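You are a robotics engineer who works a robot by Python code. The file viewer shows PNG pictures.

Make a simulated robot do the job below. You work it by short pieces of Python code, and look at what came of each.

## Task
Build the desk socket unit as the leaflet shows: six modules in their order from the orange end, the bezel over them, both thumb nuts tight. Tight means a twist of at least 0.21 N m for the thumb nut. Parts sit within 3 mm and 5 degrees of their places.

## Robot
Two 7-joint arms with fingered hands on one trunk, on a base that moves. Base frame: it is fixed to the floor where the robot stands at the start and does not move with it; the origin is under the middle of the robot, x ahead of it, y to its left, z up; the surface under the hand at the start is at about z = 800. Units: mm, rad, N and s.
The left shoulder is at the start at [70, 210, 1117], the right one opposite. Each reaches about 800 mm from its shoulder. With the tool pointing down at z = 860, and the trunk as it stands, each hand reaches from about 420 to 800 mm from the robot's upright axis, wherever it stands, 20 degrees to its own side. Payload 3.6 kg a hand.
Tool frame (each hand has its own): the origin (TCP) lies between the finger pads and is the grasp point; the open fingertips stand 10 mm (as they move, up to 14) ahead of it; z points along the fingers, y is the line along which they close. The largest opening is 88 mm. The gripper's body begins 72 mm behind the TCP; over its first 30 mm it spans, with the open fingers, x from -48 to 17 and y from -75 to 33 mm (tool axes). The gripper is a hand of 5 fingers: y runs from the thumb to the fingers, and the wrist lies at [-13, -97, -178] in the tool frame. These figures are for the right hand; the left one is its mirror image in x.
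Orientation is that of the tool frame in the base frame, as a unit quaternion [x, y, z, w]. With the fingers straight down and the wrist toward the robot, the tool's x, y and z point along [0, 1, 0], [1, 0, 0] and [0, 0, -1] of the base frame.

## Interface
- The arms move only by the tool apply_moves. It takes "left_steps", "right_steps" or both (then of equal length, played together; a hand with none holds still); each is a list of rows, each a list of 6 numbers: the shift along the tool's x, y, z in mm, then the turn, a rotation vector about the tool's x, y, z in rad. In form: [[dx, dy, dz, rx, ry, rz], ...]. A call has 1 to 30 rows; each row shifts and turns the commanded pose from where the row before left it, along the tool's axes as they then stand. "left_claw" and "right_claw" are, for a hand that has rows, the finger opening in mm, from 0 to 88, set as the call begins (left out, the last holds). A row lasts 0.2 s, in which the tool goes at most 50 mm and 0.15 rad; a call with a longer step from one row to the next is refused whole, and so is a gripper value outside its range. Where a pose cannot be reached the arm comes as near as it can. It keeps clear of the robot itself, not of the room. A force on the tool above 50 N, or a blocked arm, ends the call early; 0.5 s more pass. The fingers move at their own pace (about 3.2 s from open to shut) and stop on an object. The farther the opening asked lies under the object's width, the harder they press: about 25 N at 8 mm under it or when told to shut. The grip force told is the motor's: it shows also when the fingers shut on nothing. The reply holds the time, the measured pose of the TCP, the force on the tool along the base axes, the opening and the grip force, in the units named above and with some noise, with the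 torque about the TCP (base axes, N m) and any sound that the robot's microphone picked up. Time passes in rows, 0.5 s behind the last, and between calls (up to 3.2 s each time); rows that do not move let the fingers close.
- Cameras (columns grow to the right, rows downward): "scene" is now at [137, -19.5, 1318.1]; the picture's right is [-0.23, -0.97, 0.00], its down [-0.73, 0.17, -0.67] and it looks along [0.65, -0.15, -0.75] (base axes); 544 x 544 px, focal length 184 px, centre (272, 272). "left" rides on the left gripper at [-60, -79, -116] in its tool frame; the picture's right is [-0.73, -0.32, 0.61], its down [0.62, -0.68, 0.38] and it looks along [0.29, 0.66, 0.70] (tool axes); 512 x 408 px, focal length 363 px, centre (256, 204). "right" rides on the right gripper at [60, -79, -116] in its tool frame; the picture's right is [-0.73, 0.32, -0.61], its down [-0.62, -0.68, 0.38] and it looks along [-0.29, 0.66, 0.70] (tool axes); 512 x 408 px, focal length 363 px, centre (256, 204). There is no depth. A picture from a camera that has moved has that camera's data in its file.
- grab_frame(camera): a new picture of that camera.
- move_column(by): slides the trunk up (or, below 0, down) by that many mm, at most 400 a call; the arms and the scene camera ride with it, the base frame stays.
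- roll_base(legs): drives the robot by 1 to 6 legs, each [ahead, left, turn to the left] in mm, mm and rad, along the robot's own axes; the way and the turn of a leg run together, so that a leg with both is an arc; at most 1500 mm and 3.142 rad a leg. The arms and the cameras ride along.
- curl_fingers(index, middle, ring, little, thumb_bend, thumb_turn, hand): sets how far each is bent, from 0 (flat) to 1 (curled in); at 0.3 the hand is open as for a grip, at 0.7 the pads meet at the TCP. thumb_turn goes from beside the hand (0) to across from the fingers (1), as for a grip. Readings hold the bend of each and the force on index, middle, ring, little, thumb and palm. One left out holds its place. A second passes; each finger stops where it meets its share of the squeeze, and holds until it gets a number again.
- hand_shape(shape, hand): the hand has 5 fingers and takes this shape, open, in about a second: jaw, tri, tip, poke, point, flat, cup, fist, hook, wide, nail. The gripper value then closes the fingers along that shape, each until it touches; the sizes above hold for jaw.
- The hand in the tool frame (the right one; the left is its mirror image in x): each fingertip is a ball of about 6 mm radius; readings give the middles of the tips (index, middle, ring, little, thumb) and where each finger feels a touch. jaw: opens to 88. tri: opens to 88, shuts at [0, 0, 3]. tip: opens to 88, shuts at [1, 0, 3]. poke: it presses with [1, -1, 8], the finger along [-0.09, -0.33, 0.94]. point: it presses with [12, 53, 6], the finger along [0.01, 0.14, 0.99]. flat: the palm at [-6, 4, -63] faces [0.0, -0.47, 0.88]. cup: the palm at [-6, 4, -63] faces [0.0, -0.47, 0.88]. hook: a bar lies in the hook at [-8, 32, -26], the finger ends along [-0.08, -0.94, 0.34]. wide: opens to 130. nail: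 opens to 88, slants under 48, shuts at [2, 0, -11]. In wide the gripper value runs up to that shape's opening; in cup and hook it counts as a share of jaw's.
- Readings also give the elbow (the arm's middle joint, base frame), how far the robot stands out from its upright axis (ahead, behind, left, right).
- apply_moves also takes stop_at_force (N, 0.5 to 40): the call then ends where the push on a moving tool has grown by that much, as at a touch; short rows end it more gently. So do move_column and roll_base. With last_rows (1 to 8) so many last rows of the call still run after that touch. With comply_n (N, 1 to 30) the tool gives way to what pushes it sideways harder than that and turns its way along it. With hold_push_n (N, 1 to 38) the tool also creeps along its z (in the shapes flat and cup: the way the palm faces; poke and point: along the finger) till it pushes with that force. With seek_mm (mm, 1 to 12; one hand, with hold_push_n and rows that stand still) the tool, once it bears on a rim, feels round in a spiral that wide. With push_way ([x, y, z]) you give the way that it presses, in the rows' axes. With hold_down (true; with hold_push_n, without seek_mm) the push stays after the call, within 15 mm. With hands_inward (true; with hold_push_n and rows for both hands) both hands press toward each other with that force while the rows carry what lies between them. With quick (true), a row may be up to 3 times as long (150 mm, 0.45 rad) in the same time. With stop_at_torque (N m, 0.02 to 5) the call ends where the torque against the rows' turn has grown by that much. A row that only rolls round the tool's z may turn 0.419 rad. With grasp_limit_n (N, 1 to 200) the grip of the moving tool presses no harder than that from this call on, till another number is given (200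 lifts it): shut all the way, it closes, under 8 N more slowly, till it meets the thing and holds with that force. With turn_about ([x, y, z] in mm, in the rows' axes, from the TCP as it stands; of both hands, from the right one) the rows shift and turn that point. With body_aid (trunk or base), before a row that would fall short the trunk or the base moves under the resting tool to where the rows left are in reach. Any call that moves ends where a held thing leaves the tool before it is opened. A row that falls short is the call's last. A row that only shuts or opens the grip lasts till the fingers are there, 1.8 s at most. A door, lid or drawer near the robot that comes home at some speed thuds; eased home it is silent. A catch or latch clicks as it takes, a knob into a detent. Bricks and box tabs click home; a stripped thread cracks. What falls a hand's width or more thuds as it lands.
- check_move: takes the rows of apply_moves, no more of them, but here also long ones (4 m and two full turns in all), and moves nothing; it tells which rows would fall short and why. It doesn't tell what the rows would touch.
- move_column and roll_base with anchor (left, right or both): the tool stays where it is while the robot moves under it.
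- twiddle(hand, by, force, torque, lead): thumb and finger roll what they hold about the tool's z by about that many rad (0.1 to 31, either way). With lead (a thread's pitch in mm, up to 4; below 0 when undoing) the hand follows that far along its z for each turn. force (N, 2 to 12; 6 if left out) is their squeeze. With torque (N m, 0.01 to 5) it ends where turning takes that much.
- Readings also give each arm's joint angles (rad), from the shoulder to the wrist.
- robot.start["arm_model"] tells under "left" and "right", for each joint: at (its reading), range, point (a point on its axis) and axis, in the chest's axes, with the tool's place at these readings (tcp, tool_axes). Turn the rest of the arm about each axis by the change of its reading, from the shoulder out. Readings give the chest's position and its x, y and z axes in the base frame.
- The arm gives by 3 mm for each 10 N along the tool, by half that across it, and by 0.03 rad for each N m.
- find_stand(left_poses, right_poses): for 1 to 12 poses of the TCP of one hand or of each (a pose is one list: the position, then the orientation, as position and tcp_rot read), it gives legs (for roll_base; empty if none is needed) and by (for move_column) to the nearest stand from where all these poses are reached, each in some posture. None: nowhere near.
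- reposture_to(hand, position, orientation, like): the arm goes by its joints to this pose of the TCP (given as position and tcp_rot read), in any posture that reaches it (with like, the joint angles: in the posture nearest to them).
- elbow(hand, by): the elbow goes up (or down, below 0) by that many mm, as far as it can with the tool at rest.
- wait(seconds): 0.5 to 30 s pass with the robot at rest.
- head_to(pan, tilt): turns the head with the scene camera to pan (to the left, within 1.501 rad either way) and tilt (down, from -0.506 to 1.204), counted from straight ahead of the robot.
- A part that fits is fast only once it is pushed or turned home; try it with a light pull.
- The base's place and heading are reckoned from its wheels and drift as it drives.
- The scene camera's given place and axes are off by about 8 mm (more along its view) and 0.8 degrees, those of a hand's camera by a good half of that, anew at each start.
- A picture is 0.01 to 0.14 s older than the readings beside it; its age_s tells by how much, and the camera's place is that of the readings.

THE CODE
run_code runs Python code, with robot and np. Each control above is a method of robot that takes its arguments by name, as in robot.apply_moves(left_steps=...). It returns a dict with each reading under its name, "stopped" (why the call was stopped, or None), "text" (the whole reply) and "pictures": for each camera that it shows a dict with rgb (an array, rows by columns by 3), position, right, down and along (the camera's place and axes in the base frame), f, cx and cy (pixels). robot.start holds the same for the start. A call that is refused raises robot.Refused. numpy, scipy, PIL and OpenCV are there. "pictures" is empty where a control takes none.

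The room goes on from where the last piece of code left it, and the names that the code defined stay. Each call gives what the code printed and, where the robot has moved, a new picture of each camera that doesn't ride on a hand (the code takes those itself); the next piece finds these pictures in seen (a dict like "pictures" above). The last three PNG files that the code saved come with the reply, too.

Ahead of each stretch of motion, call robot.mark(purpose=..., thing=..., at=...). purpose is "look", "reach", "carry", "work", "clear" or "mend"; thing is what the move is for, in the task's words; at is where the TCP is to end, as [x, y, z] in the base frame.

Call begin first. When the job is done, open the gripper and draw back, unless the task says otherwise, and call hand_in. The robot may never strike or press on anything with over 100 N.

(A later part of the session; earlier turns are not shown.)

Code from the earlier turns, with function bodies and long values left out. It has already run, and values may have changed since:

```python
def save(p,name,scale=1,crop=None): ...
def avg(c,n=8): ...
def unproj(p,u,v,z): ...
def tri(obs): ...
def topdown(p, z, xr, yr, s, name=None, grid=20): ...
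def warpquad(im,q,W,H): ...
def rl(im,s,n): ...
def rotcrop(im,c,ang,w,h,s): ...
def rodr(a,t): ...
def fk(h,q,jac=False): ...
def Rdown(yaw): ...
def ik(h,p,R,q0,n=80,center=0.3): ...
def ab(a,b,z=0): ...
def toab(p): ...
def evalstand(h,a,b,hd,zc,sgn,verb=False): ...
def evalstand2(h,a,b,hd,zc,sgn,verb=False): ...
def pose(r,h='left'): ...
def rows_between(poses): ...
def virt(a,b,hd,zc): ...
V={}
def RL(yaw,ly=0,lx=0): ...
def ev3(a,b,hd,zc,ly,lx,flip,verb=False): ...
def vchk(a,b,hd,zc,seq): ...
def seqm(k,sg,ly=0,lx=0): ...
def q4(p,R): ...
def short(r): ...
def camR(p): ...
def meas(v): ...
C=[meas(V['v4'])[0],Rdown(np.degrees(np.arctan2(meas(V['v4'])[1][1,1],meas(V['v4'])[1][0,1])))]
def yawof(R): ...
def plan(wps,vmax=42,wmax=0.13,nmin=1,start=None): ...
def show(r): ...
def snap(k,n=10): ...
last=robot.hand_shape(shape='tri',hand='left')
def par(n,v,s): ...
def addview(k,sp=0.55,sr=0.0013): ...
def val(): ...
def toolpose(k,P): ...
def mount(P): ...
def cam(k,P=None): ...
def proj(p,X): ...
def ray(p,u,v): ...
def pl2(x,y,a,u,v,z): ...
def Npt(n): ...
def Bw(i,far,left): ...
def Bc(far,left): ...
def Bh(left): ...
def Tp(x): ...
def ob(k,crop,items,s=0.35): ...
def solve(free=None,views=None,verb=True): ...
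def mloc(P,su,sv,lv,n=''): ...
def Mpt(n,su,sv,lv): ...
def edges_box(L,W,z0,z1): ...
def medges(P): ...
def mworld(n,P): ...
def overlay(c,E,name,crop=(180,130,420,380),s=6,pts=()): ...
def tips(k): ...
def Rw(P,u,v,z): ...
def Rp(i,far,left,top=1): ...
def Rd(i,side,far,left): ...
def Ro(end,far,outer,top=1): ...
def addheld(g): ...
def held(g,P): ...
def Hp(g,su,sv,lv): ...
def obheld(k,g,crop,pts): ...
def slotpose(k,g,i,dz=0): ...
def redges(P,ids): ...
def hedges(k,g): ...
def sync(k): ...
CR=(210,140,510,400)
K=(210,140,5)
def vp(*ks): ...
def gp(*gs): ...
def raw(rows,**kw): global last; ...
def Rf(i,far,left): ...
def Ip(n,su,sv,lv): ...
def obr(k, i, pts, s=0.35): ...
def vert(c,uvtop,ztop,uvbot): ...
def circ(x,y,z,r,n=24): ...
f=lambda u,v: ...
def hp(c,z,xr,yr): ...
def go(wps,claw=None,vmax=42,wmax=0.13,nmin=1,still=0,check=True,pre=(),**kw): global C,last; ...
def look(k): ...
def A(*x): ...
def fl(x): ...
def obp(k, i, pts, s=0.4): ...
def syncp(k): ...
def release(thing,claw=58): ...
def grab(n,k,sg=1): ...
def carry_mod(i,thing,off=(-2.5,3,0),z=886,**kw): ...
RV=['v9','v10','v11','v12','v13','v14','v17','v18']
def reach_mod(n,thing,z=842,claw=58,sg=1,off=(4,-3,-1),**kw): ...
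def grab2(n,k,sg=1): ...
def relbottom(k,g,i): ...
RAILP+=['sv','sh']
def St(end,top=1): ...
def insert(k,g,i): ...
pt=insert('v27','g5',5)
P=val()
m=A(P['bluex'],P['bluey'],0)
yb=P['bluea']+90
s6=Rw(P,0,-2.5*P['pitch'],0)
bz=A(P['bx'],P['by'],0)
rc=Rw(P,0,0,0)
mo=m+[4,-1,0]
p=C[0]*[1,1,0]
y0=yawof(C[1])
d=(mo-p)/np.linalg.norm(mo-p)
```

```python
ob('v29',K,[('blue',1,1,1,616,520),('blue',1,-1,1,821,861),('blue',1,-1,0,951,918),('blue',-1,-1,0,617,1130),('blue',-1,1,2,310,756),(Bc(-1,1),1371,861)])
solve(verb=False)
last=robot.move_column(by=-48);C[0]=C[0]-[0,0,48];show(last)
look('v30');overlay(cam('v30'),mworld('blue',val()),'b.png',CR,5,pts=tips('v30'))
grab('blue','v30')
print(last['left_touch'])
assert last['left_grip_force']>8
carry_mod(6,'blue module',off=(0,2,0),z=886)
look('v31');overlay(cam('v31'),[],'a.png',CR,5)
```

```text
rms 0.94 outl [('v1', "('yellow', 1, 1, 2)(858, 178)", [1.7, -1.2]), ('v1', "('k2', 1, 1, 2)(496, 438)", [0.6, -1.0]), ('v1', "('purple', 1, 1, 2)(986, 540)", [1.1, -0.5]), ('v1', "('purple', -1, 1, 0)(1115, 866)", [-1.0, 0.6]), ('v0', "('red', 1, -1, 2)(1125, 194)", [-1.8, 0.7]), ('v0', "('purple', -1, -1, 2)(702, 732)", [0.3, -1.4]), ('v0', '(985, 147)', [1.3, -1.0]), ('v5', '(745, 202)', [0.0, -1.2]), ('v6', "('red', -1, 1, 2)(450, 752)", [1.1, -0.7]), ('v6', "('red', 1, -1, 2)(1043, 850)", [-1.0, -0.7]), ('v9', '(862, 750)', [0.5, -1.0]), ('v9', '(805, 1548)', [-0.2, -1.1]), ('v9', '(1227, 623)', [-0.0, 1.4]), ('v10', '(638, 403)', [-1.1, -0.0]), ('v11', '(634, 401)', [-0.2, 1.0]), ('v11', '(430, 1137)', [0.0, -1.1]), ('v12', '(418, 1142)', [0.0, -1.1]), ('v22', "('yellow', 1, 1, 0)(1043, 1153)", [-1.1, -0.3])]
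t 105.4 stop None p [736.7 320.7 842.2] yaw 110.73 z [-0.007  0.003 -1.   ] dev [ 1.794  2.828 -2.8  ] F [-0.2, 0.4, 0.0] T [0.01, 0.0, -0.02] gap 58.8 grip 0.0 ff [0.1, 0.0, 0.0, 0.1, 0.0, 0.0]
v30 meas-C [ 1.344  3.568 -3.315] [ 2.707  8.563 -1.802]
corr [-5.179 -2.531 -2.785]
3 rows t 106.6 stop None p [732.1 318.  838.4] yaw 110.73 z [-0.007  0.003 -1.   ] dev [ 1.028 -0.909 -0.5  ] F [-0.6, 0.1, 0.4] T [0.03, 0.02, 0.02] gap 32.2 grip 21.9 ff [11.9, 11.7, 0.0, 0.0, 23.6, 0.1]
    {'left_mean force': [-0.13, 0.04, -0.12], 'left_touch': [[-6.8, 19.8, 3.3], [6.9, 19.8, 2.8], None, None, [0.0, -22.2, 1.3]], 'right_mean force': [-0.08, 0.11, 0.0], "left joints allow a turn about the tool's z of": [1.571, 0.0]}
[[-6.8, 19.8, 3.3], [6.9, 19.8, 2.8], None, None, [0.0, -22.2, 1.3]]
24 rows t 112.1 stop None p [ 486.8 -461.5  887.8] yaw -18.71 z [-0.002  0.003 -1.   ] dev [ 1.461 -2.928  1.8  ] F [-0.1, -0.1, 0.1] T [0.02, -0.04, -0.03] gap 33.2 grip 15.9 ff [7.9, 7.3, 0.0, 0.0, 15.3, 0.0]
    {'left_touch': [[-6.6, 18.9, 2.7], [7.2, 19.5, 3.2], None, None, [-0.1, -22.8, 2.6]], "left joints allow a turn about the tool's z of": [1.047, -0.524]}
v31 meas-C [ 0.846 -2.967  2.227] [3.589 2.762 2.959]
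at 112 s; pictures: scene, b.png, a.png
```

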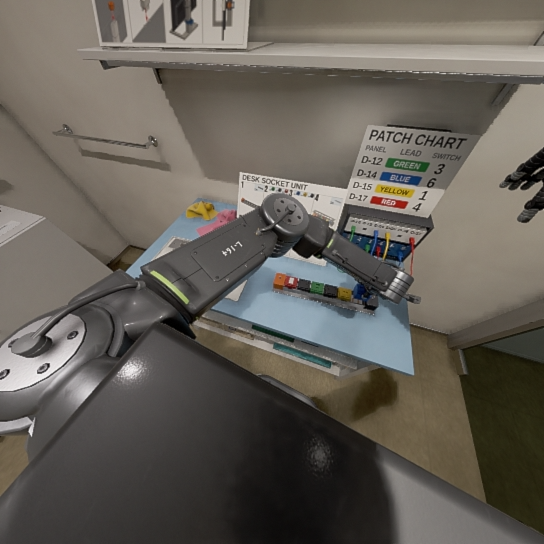

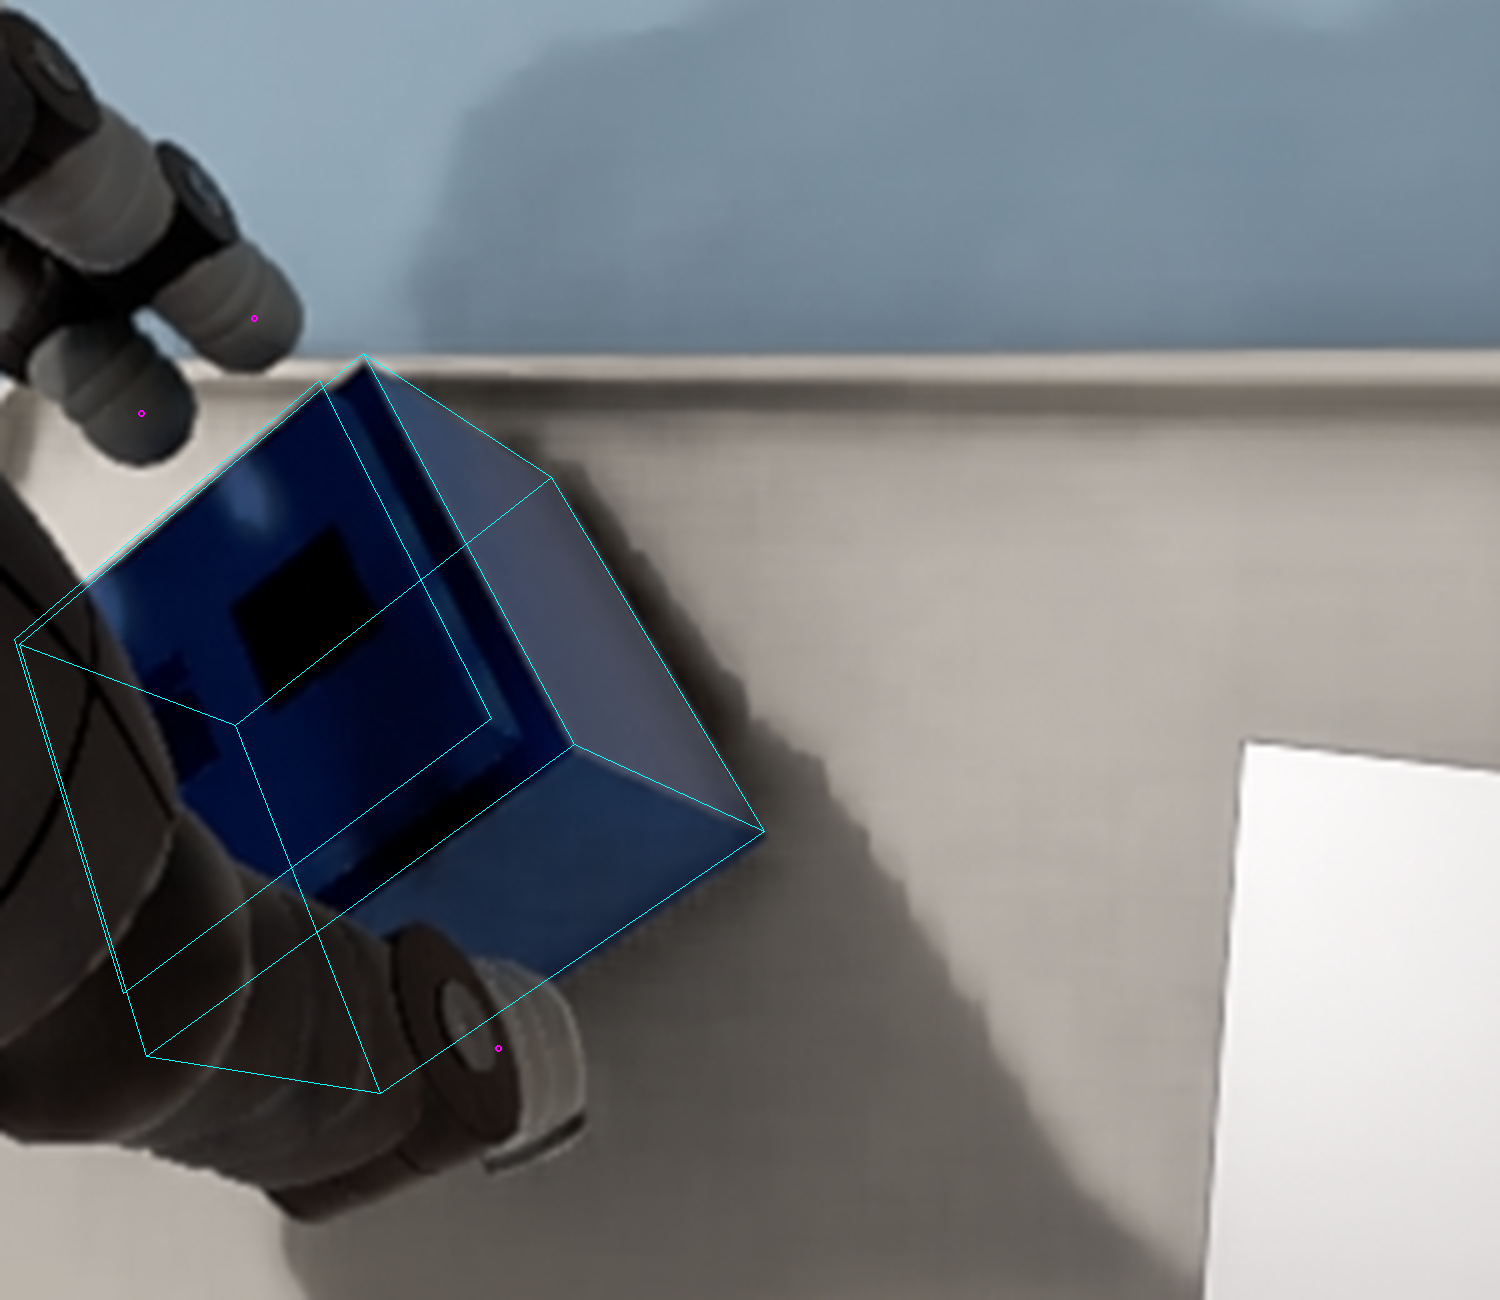

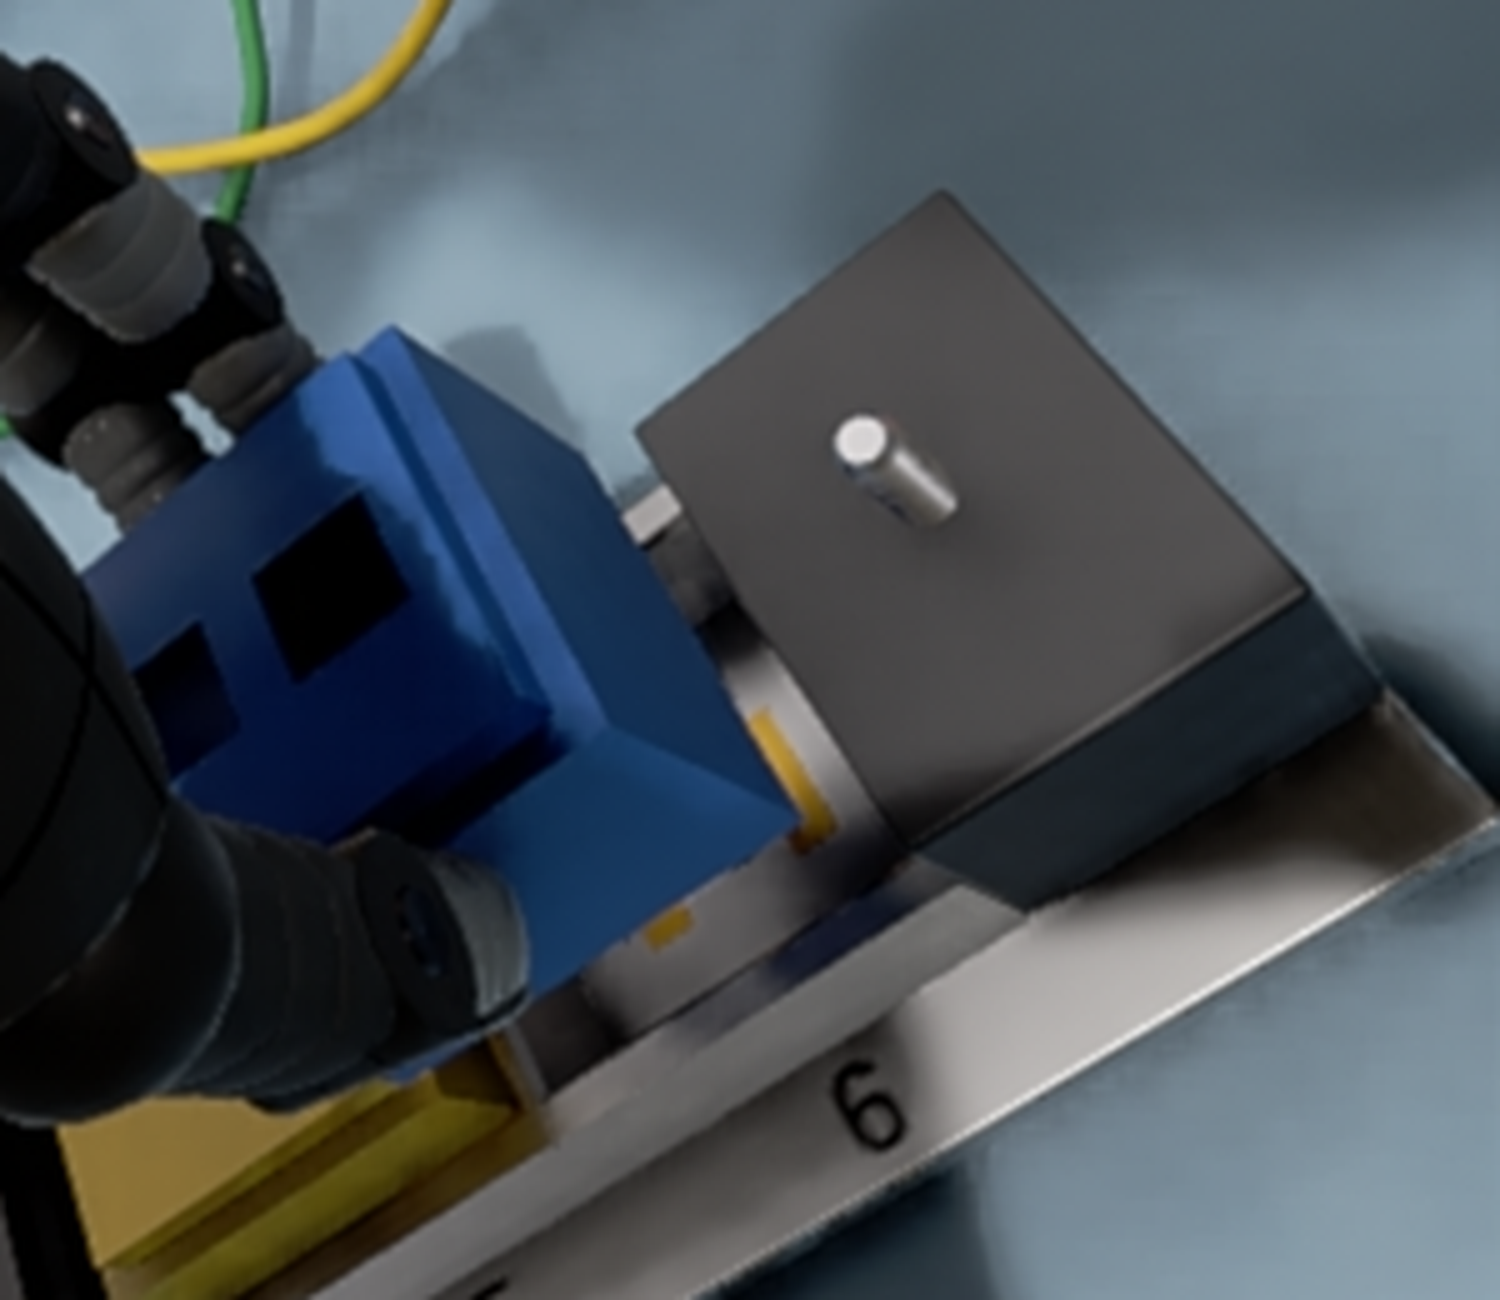

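```python
obr('v31',6,[None,None,(693,929),(654,954),None,(767,706),(839,828),(800,855)])
ob('v31',K,[(Ro(-1,1,0),634,431),(Ro(-1,1,1),943,186),(Ro(-1,-1,1),1308,592),(Ro(-1,-1,0),909,850),(St(-1),861,440),(Rp(6,-1,1),550,1098),(Ro(-1,-1,0,0),1028,916)],0.45)
obheld('v31','g6',K,[(344,352),(391,324),(580,453),(802,820),(612,727),(525,700)])
pt=insert('v31','g6',6)
look('v32');overlay(cam('v32'),[],'a.png',CR,5);save(V['v32'],'b.png',2.5)
```

```text
rms 0.77 outl [('v9', '(862, 750)', [0.5, -1.0]), ('v9', '(805, 1548)', [-0.2, -1.1]), ('v9', '(1227, 623)', [-0.0, 1.4]), ('v10', '(638, 403)', [-1.1, -0.0]), ('v11', '(634, 401)', [-0.2, 1.0]), ('v11', '(430, 1137)', [-0.0, -1.1]), ('v12', '(418, 1142)', [-0.0, -1.1]), ('v31', '(550, 1098)', [-1.7, 0.7])]
rx=525.09±0.03 ry=-344.76±0.01 ra=-18.94±0.01 rf=807.78±0.07 rw=829.78±0.07 pl=47.00±0.04 pw=44.06±0.05 pv=10.02±0.01 pa=16.19±0.03 pb=5.85±0.02 rb=843.59±0.12 ow=25.62±0.06 oe=147.23±0.06 ol=186.54±0.11 rfl=807.62±0.18 fl=46.13±0.26 fw=45.38±1.06 ff=805.55±0.80 sv=166.80±0.09 sh=860.08±0.18 g6t0=1.11±0.15 g6t1=-2.66±0.29 g6t2=32.21±0.42 g6q0=0.0036±0.0032 g6q1=-0.0093±0.0038 g6q2=0.0079±0.0032
held [ 1.108 -2.657 32.21 ] [ 0.205 -0.534  0.45 ] target [ 487.3   -462.714  841.986] yaw -18.493861703627083 [ 0.006  0.008 -1.   ] now [ 485.862 -461.193  888.975] -18.789812485062644 [-0.002  0.004 -1.   ]
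14 rows t 114.7 stop stopped in row 10 (left hand): the force on the tool changed by as much as was asked; the commanded pose now lies on the row's line, as far along as the tool got p [ 487.4 -462.2  860.6] yaw -18.71 z [ 0.003 -0.    -1.   ] dev [ 0.1    0.514 21.114] F [0.0, 0.0, 0.3] T [-0.01, 0.06, 0.06] gap 33.5 grip 15.5 ff [7.7, 7.7, 0.0, 0.0, 16.1, 0.0]
    {'left_touch': [[-6.3, 18.9, 2.4], [6.4, 17.9, 2.0], None, None, [1.3, -23.2, 3.3]], "left joints allow a turn about the tool's z of": [1.222, -0.524], 'stopped in row 10 (left hand)': "the force on the tool changed by as much as was asked; the commanded pose now lies on the row's line, as far along as the tool got"}
height above seat 18.61441880017901
v32 meas-C [-0.033  0.099 20.64 ] [-8.002  2.578 -4.839]
at 115 s; pictures: scene, a.png, b.png
```

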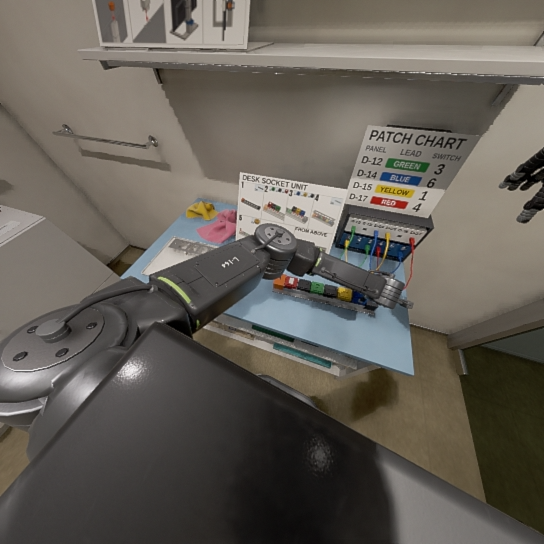

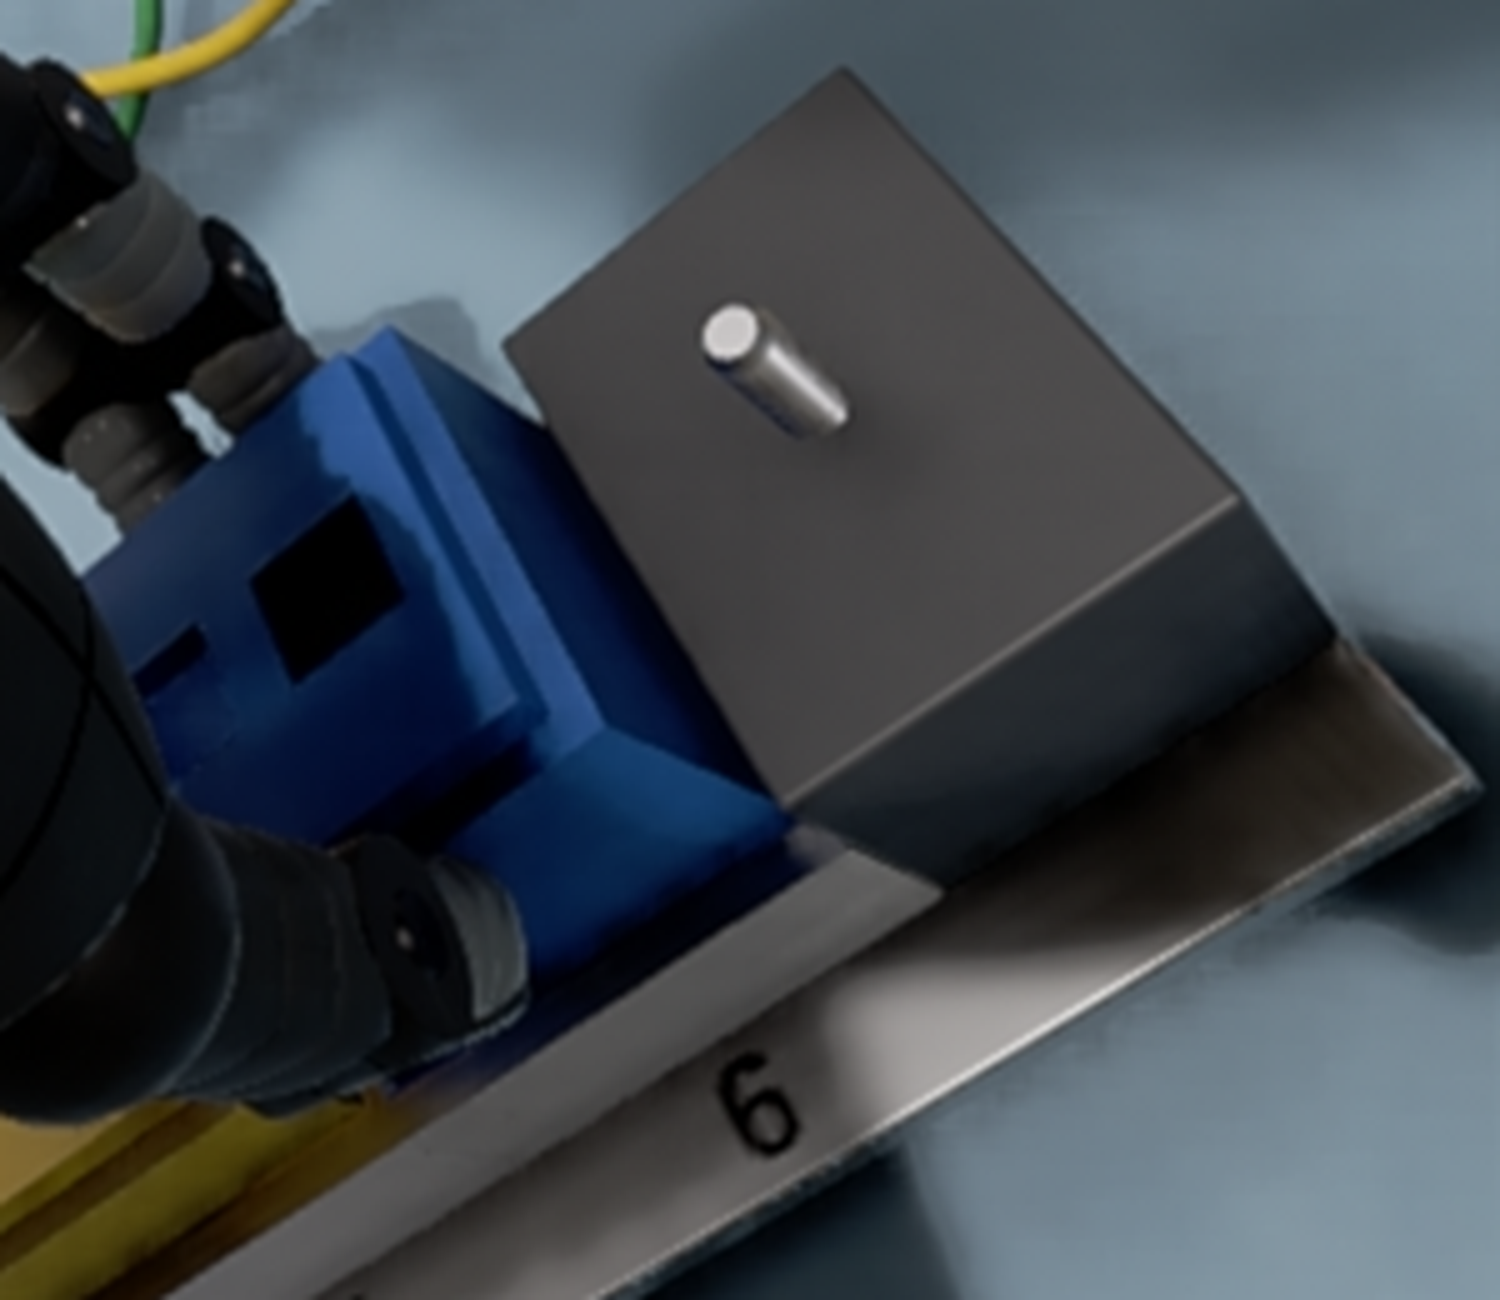

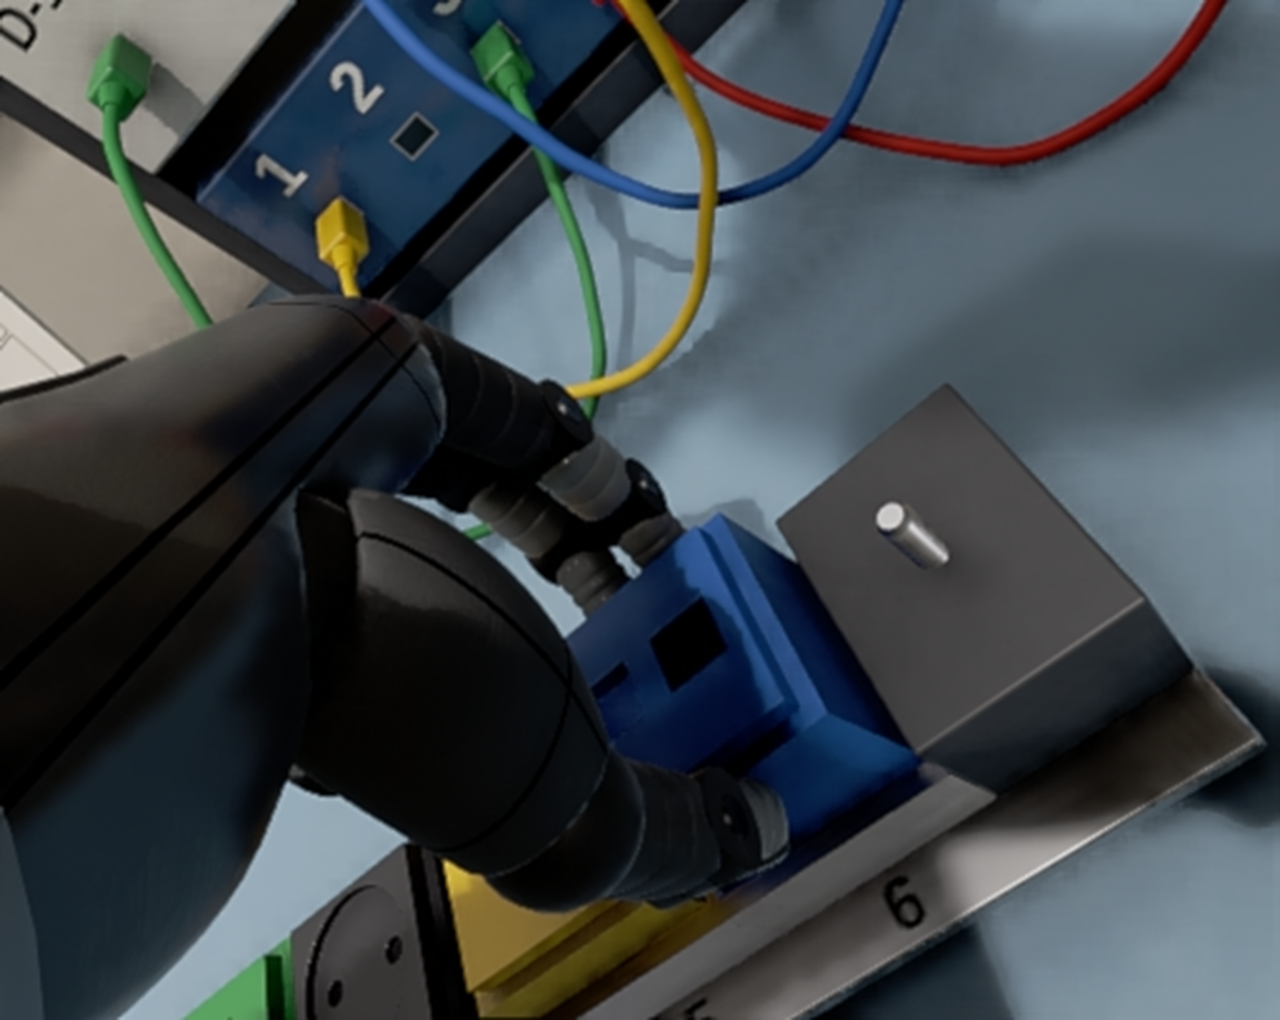

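```python
ob('v32',K,[(Ro(-1,1,0),501,343),(Ro(-1,1,1),842,64),(Ro(-1,-1,1),1240,498),(Ro(-1,-1,0),784,805),(St(-1),730,333),(Ro(-1,-1,0,0),945,892)],0.45)
obheld('v32','g6b',K,[(342,352),(389,324),None,(796,822),(607,729),(521,701)])
RV.append('v32');solve(RAILP+vp('v31','v32')+gp('g6','g6b'),verb=False,views=RV+['v3','v4'])
pt,Rt=slotpose('v32','g6b',6,dz=2);relbottom('v32','g6b',6)
sync('v32')
go([(pt+[0,0,17.8],Rt),(pt+[0,0,-2.5],Rt)],vmax=3.5,stop_at_force=7)
print(last['left_position'][2]-pt[2])
look('v33');overlay(cam('v33'),[],'a.png',CR,5)
```

```text
rms 0.76 outl [('v9', '(862, 750)', [0.5, -1.0]), ('v9', '(805, 1548)', [-0.2, -1.1]), ('v9', '(1227, 623)', [-0.0, 1.4]), ('v10', '(638, 403)', [-1.1, -0.0]), ('v11', '(634, 401)', [-0.2, 1.0]), ('v11', '(430, 1137)', [0.0, -1.1]), ('v12', '(418, 1142)', [0.0, -1.1]), ('v31', '(550, 1098)', [-1.7, 0.7])]
held [ 1.578 -2.469 32.084] [ 0.231 -0.189  0.686] target [ 487.032 -462.905  841.864] yaw -18.2577899262703 [ 0.005  0.002 -1.   ] now [ 487.291 -462.064  860.119] -18.76989177933195 [ 0.004 -0.    -1.   ]
bottom rel bay [-0.014  0.826 -1.748] [-0.133  0.002 -0.513]
9 rows t 116.8 stop None p [ 487.7 -462.7  841.8] yaw -18.23 z [ 0.01   0.003 -1.   ] dev [0.668 0.205 2.436] F [0.2, 0.7, 5.4] T [0.03, 0.0, -0.01] gap 32.9 grip 16.0 ff [8.0, 7.5, 0.1, 0.0, 16.0, 0.0]
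    {'left_touch': [[-7.8, 18.4, 3.6], [7.6, 19.7, 3.3], None, None, [0.3, -23.1, 2.1]], "left joints allow a turn about the tool's z of": [1.222, -0.524]}
-0.06368871033748746
v33 meas-C [ 0.155 -0.159  2.679] [ 1.662 -6.424  1.209]
at 117 s; pictures: scene, a.png
```

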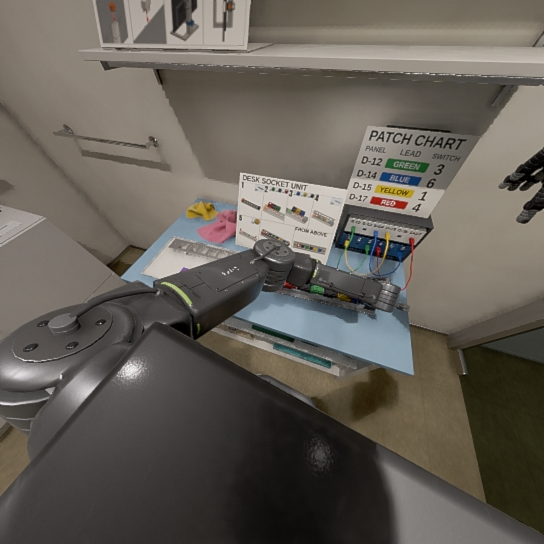

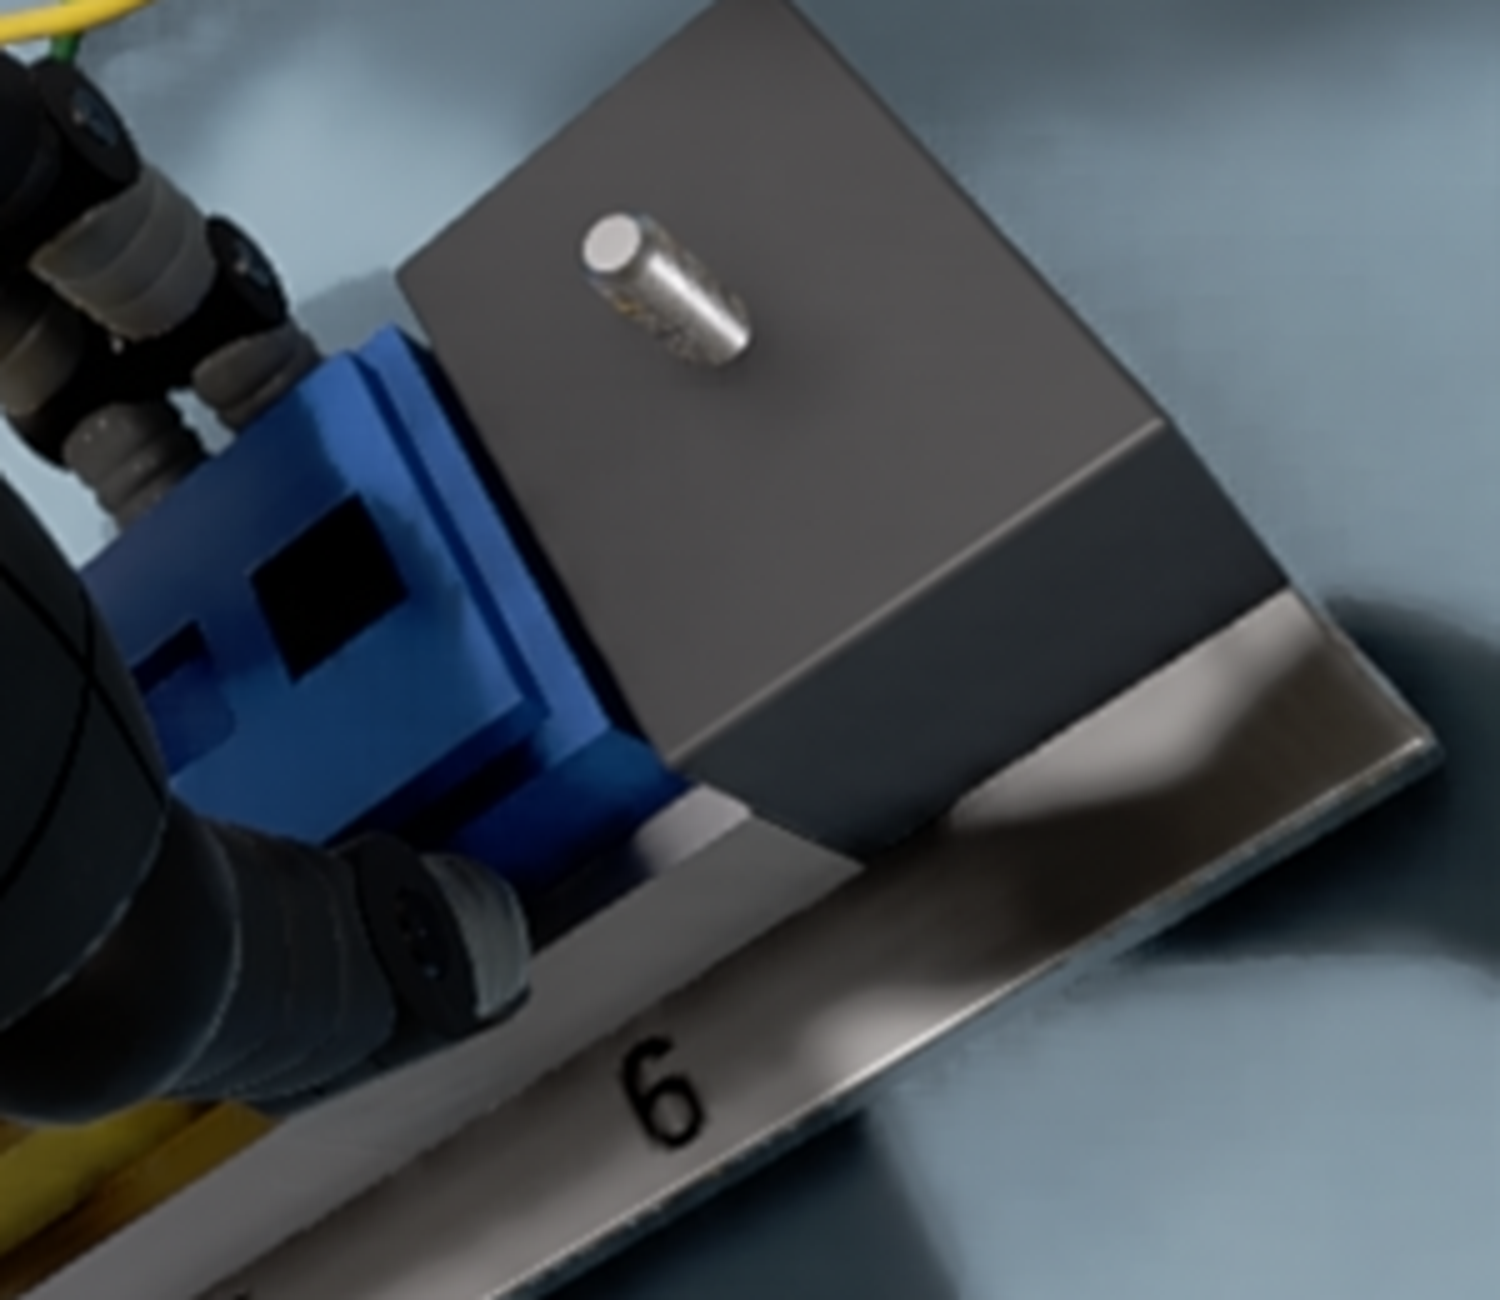

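```python
ob('v33',K,[(Ro(-1,1,0),394,276),(Ro(-1,-1,1),1165,420),(Ro(-1,-1,0),667,764),(St(-1),612,243),(Ro(-1,-1,0,0),864,867)],0.45)
RV.append('v33');solve()
P=val();bz=A(P['bx'],P['by'],0)
X=tri([(cam('v5'),1130/2.5,510/2.5),(cam('v3'),694/2,700/2),(cam('v4'),740/2,712/2)]);print(X,rodr([0,0,1],-np.radians(P['ba']))@(X[0]-bz))
X=tri([(cam('v6'),190+160/7,445/7),(cam('v29'),210+236/5,140+492/5),(cam('v1'),558/2,582/2)]);print(X,rodr([0,0,1],-np.radians(P['ba']))@(X[0]-bz))
for u,v in [(700,466),(1000,495)]:print(rodr([0,0,1],-np.radians(P['ba']))@(unproj(cam('v5'),u/2.5,v/2.5,X[0][2])-bz))
robot.mark(purpose='clear',thing='blue module',at=fl(pt))
go([(C[0]+[0,0,2.5],C[1])],claw=70,still=1)
mo=bz+[1,-1,0];p=C[0]*[1,1,0];y0=yawof(C[1]);d=(mo-p)/np.linalg.norm(mo-p)
robot.mark(purpose='reach',thing='bezel',at=fl(bz+[0,0,825]))
go([(p+[0,0,864],Rdown(y0)),(p+d*35+[0,0,885],Rdown(y0)),(mo-d*45+[0,0,878],Rdown(P['ba'])),(mo+[0,0,846],Rdown(P['ba']))])
def bloc(P):
    E=[edges_box(2*P['bW'],2*P['bL'],0,0)]+[edges_box(P['ww'],P['wl'],0,0)+[0,(3.5-i)*P['pitch'],0] for i in range(1,7)]+[circ(0,s*P['bh'],0,3.2,12) for s in(1,-1)]
    return np.concatenate(E)
look('v34');overlay(cam('v34'),bloc(P)@rodr([0,0,1],np.radians(P['ba'])).T+[P['bx'],P['by'],P['bz']],'a.png',(0,0,512,408),3,pts=tips('v34'));print(last['left_joint angles'],last['left_fingertips'])
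```

```text
rms 0.94 outl [('v1', "('yellow', 1, 1, 2)(858, 178)", [1.8, -1.2]), ('v1', "('k2', 1, 1, 2)(496, 438)", [0.6, -1.0]), ('v1', "('purple', 1, 1, 2)(986, 540)", [1.1, -0.5]), ('v1', "('purple', -1, 1, 0)(1115, 866)", [-1.0, 0.6]), ('v0', "('red', 1, -1, 2)(1125, 194)", [-1.8, 0.7]), ('v0', "('purple', -1, -1, 2)(702, 732)", [0.3, -1.4]), ('v0', '(985, 147)', [1.3, -1.0]), ('v5', '(745, 202)', [0.0, -1.2]), ('v6', "('red', -1, 1, 2)(450, 752)", [1.2, -0.7]), ('v6', "('red', 1, -1, 2)(1043, 850)", [-1.0, -0.7]), ('v9', '(862, 750)', [0.5, -1.0]), ('v9', '(805, 1548)', [-0.2, -1.1]), ('v9', '(1227, 623)', [-0.0, 1.4]), ('v10', '(638, 403)', [-1.1, -0.0]), ('v11', '(634, 401)', [-0.2, 1.0]), ('v11', '(430, 1137)', [0.1, -1.1]), ('v12', '(418, 1142)', [0.0, -1.1]), ('v22', "('yellow', 1, 1, 0)(1043, 1153)", [-1.1, -0.2]), ('v31', '(550, 1098)', [-1.7, 0.7])]
ct0=3.89±0.23 cr0=-0.0055±0.0009 ct1=-1.02±0.44 cr1=0.0028±0.0007 ct2=-2.16±0.46 cr2=0.0048±0.0011 fs=0.9984±0.0013 k1=-0.0028±0.0015 L=44.73±0.07 W=41.94±0.06 H=33.79±0.10 l=38.61±0.08 w=35.64±0.07 h=4.75±0.05 zt=806.12±0.46 zn=818.21±0.55 redx=638.98±0.27 redy=64.36±0.37 reda=-7.20±0.15 k1x=655.65±0.32 k1y=270.54±0.41 k1a=-21.49±0.15 greenx=595.34±0.31 greeny=-13.24±0.37 greena=-11.65±0.16 k2x=715.34±0.30 k2y=229.41±0.42 k2a=-2.26±0.13 yellowx=705.71±0.27 yellowy=163.13±0.40 yellowa=-15.90±0.12 bluex=731.04±0.36 bluey=319.04±0.47 bluea=20.84±0.16 purplex=638.76±0.29 purpley=185.90±0.39 purplea=-24.97±0.23 n1x=673.72±0.30 n1y=115.82±0.45 bx=760.20±0.27 by=117.41±0.43 ba=-21.04±0.07 bz=823.98±0.47 pitch=49.00±0.05 wl=39.84±0.09 ww=37.17±0.13 bL=186.81±0.21 bW=28.88±0.15 bh=166.96±0.29 s0x=-2.45±0.78 s0y=0.51±1.18 s0a=0.0077±0.0015 hred=4.52±0.18 rx=525.21±0.40 ry=-344.86±0.22 ra=-18.92±0.06 rf=807.61±0.45 rw=829.60±0.44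 pl=47.02±0.06 pw=44.10±0.07 pv=10.02±0.02 pa=16.19±0.03 pb=5.85±0.03 rb=843.47±0.45 ow=25.61±0.06 oe=147.30±0.14 ol=186.57±0.19 rfl=807.36±0.48 sh=859.89±0.46 g1t0=-2.06±0.25 g1q0=0.0103±0.0035 g1t1=-2.08±0.45 g1q1=-0.0365±0.0040 g1t2=30.42±0.59 g1q2=0.0036±0.0034 g1bt0=-1.89±0.25 g1bq0=0.0102±0.0034 g1bt1=-2.01±0.45 g1bq1=-0.0376±0.0039 g1bt2=30.69±0.58 g1bq2=0.0082±0.0034 fl=46.16±0.28 fw=45.44±1.11 ff=805.35±0.94 ow2=26.00±3.00 i1x=565.31±0.46 i1y=-229.37±0.23 i1a=-108.79±0.17 i1z=809.41±0.58 j1x=565.07±0.54 j1y=-228.98±0.25 j1a=-109.08±0.23 j1z=809.28±0.68 l1x=565.04±0.53 l1y=-229.20±0.25 l1a=-108.59±0.23 l1z=809.80±0.70 g2t0=-4.02±0.25 g2q0=-0.0028±0.0036 g2t1=-0.80±0.45 g2q1=-0.0080±0.0040 g2t2=33.66±0.60 g2q2=-0.0038±0.0035 g3t0=-0.18±0.26 g3q0=0.0116±0.0035 g3t1=-3.10±0.44 g3q1=-0.0144±0.0040 g3t2=31.61±0.59 g3q2=-0.0135±0.0034 g4t0=0.44±0.26 g4q0=-0.0015±0.0035 g4t1=-0.31±0.45 g4q1=-0.0010±0.0039 g4t2=31.86±0.59 g4q2=-0.0007±0.0034 g4bt0=0.14±0.26 g4bq0=0.0004±0.0036 g4bt1=-0.28±0.45 g4bq1=-0.0039±0.0040 g4bt2=31.87±0.59 g4bq2=-0.0038±0.0034 sv=166.90±0.17 g5t0=-1.05±0.25 g5q0=-0.0014±0.0035 g5t1=-0.12±0.45 g5q1=-0.0104±0.0039 g5t2=32.57±0.59 g5q2=0.0001±0.0034 g6t0=1.10±0.26 g6q0=0.0034±0.0035 g6t1=-2.61±0.44 g6q1=-0.0093±0.0039 g6t2=32.25±0.59 g6q2=0.0075±0.0034 g6bt0=1.57±0.28 g6bq0=0.0038±0.0043 g6bt1=-2.41±0.45 g6bq1=-0.0033±0.0050 g6bt2=32.13±0.60 g6bq2=0.0116±0.0041
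(array([ 724.947, -101.707,  811.789]), [array([-0.08,  0.74]), array([-0.8 ,  0.07]), array([ 0.33, -0.5 ])]) [  45.743 -217.166  811.789]
(array([672.786, 384.241, 811.121]), [array([0.12, 0.54]), array([-0.28, -0.39]), array([-0.18, -0.31])]) [-177.369  217.675  811.121]
[ 48.873 -10.302 811.121]
[  47.954 -168.621  811.121]
2 rows t 117.7 stop None p [ 487.2 -463.1  841.9] yaw -18.14 z [ 0.008  0.003 -1.   ] dev [ 0.168 -0.195  0.036] F [-0.4, -0.7, -0.8] T [-0.03, 0.01, 0.01] gap 46.3 grip 0.1 ff [0.0, 0.1, 0.1, 0.0, 0.1, 0.0]
    {"left joints allow a turn about the tool's z of": [1.222, -0.524]}
19 rows t 122.7 stop None p [759.4 116.4 848.8] yaw -20.78 z [ 0.002  0.001 -1.   ] dev [-1.802 -0.007  2.8  ] F [0.0, -0.4, -1.3] T [0.0, -0.02, -0.01] gap 71.3 grip 0.1 ff [0.0, 0.0, 0.0, 0.0, 0.0, 0.0]
    {"left joints allow a turn about the tool's z of": [0.0, 0.0]}
v34 meas-C [-2.028  0.151  2.881] [ 1.623 -2.254  2.847]
[1.421, 1.342, -2.122, 1.367, 1.351, -0.255, 0.445] [[-8.1, 41.1, 2.7], [7.3, 40.6, 3.1], [21.3, -6.3, -46.4], [29.3, -7.3, -52.0], [-0.1, -41.0, 3.1]]
at 123 s; pictures: scene, a.png
```

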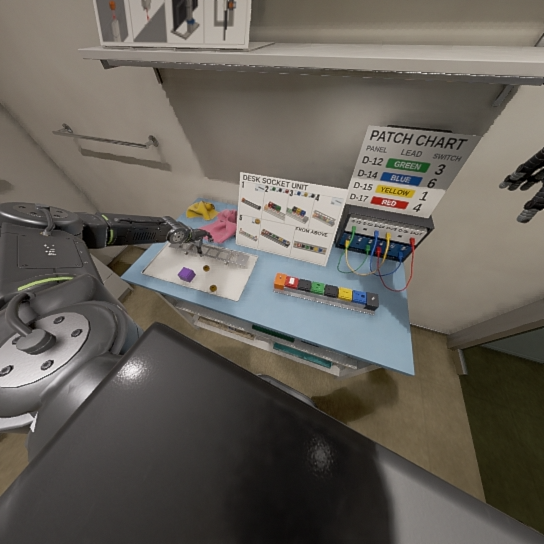

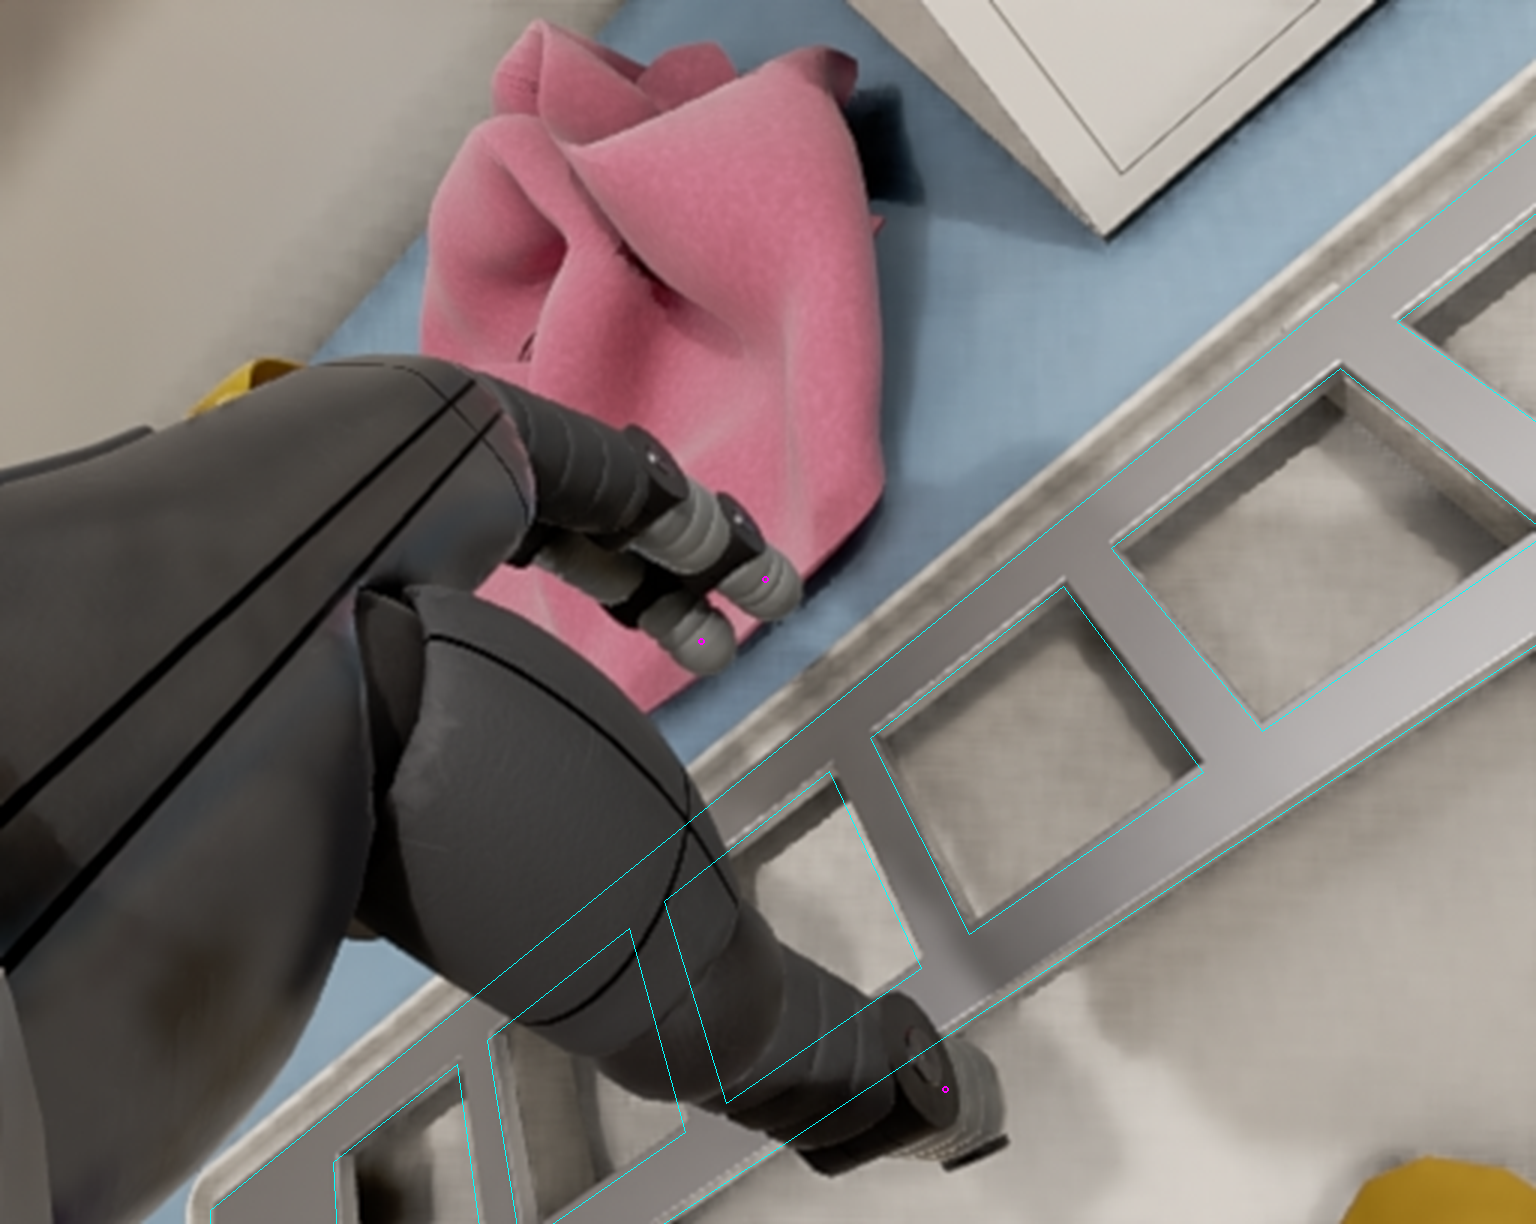

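```python
ob('v34',(0,0,3),[(Bw(4,1,1),869,733),(Bw(4,1,-1),1064,578),(Bw(4,-1,-1),1203,766),(Bw(4,-1,1),968,931),(Bw(5,1,1),1110,541),(Bw(5,1,-1),1338,360),(Bw(5,-1,1),1261,726),(Bw(6,1,1),1394,315),(Bw(3,1,-1),830,765),(Bw(3,-1,-1),920,964),(Bw(1,1,-1),459,1058),(Bw(1,1,1),334,1157)],0.5)
solve(vp('v34')+['bx','by','ba','bz'],verb=False)
P=val();Rb=rodr([0,0,1],np.radians(P['ba']));o=A(P['bx'],P['by'],P['bz'])
def onplane(c,u,v,n,d):
    r_=Rb.T@ray(c,u,v);q=Rb.T@(c['position']-o);t=(d-q[n])/r_[n];return q+t*r_
c=cam('v19')
for u,v in [(1420,249),(1500,208),(1422,276),(1500,233)]:print(onplane(c,210+u/5,140+v/5,1,-P['bL']))
c=cam('v26')
for u,v in [(850,168),(862,186)]:print(onplane(c,210+u/5,140+v/5,1,0.5*49+P['wl']/2))
overlay(cam('v34'),[],'a.png',(380,190,500,310),10)
overlay(cam('v26'),[],'b.png',(350,110,470,230),10)
print(cam('v34')['tp']-o)
```

```text
rms 0.94 outl [('v1', "('yellow', 1, 1, 2)(858, 178)", [1.8, -1.2]), ('v1', "('k2', 1, 1, 2)(496, 438)", [0.6, -1.0]), ('v1', "('purple', 1, 1, 2)(986, 540)", [1.1, -0.5]), ('v1', "('purple', -1, 1, 0)(1115, 866)", [-1.0, 0.6]), ('v0', "('red', 1, -1, 2)(1125, 194)", [-1.8, 0.7]), ('v0', "('purple', -1, -1, 2)(702, 732)", [0.3, -1.4]), ('v0', '(985, 147)', [1.3, -1.0]), ('v5', '(745, 202)', [0.0, -1.2]), ('v6', "('red', -1, 1, 2)(450, 752)", [1.2, -0.7]), ('v6', "('red', 1, -1, 2)(1043, 850)", [-1.0, -0.7]), ('v9', '(862, 750)', [0.5, -1.0]), ('v9', '(805, 1548)', [-0.2, -1.1]), ('v9', '(1227, 623)', [-0.0, 1.4]), ('v10', '(638, 403)', [-1.1, -0.0]), ('v11', '(634, 401)', [-0.2, 1.0]), ('v11', '(430, 1137)', [0.1, -1.1]), ('v12', '(418, 1142)', [0.0, -1.1]), ('v22', "('yellow', 1, 1, 0)(1043, 1153)", [-1.1, -0.2]), ('v31', '(550, 1098)', [-1.7, 0.7])]
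[ -24.467 -186.811    0.032]
[ -19.146 -186.811    0.074]
[ -24.945 -186.811   -4.016]
[ -19.572 -186.811   -3.468]
[-13.775  44.422   0.262]
[-13.988  44.422  -3.035]
[-1.571 -0.187 24.547]
at 123 s; pictures: a.png, b.png
```

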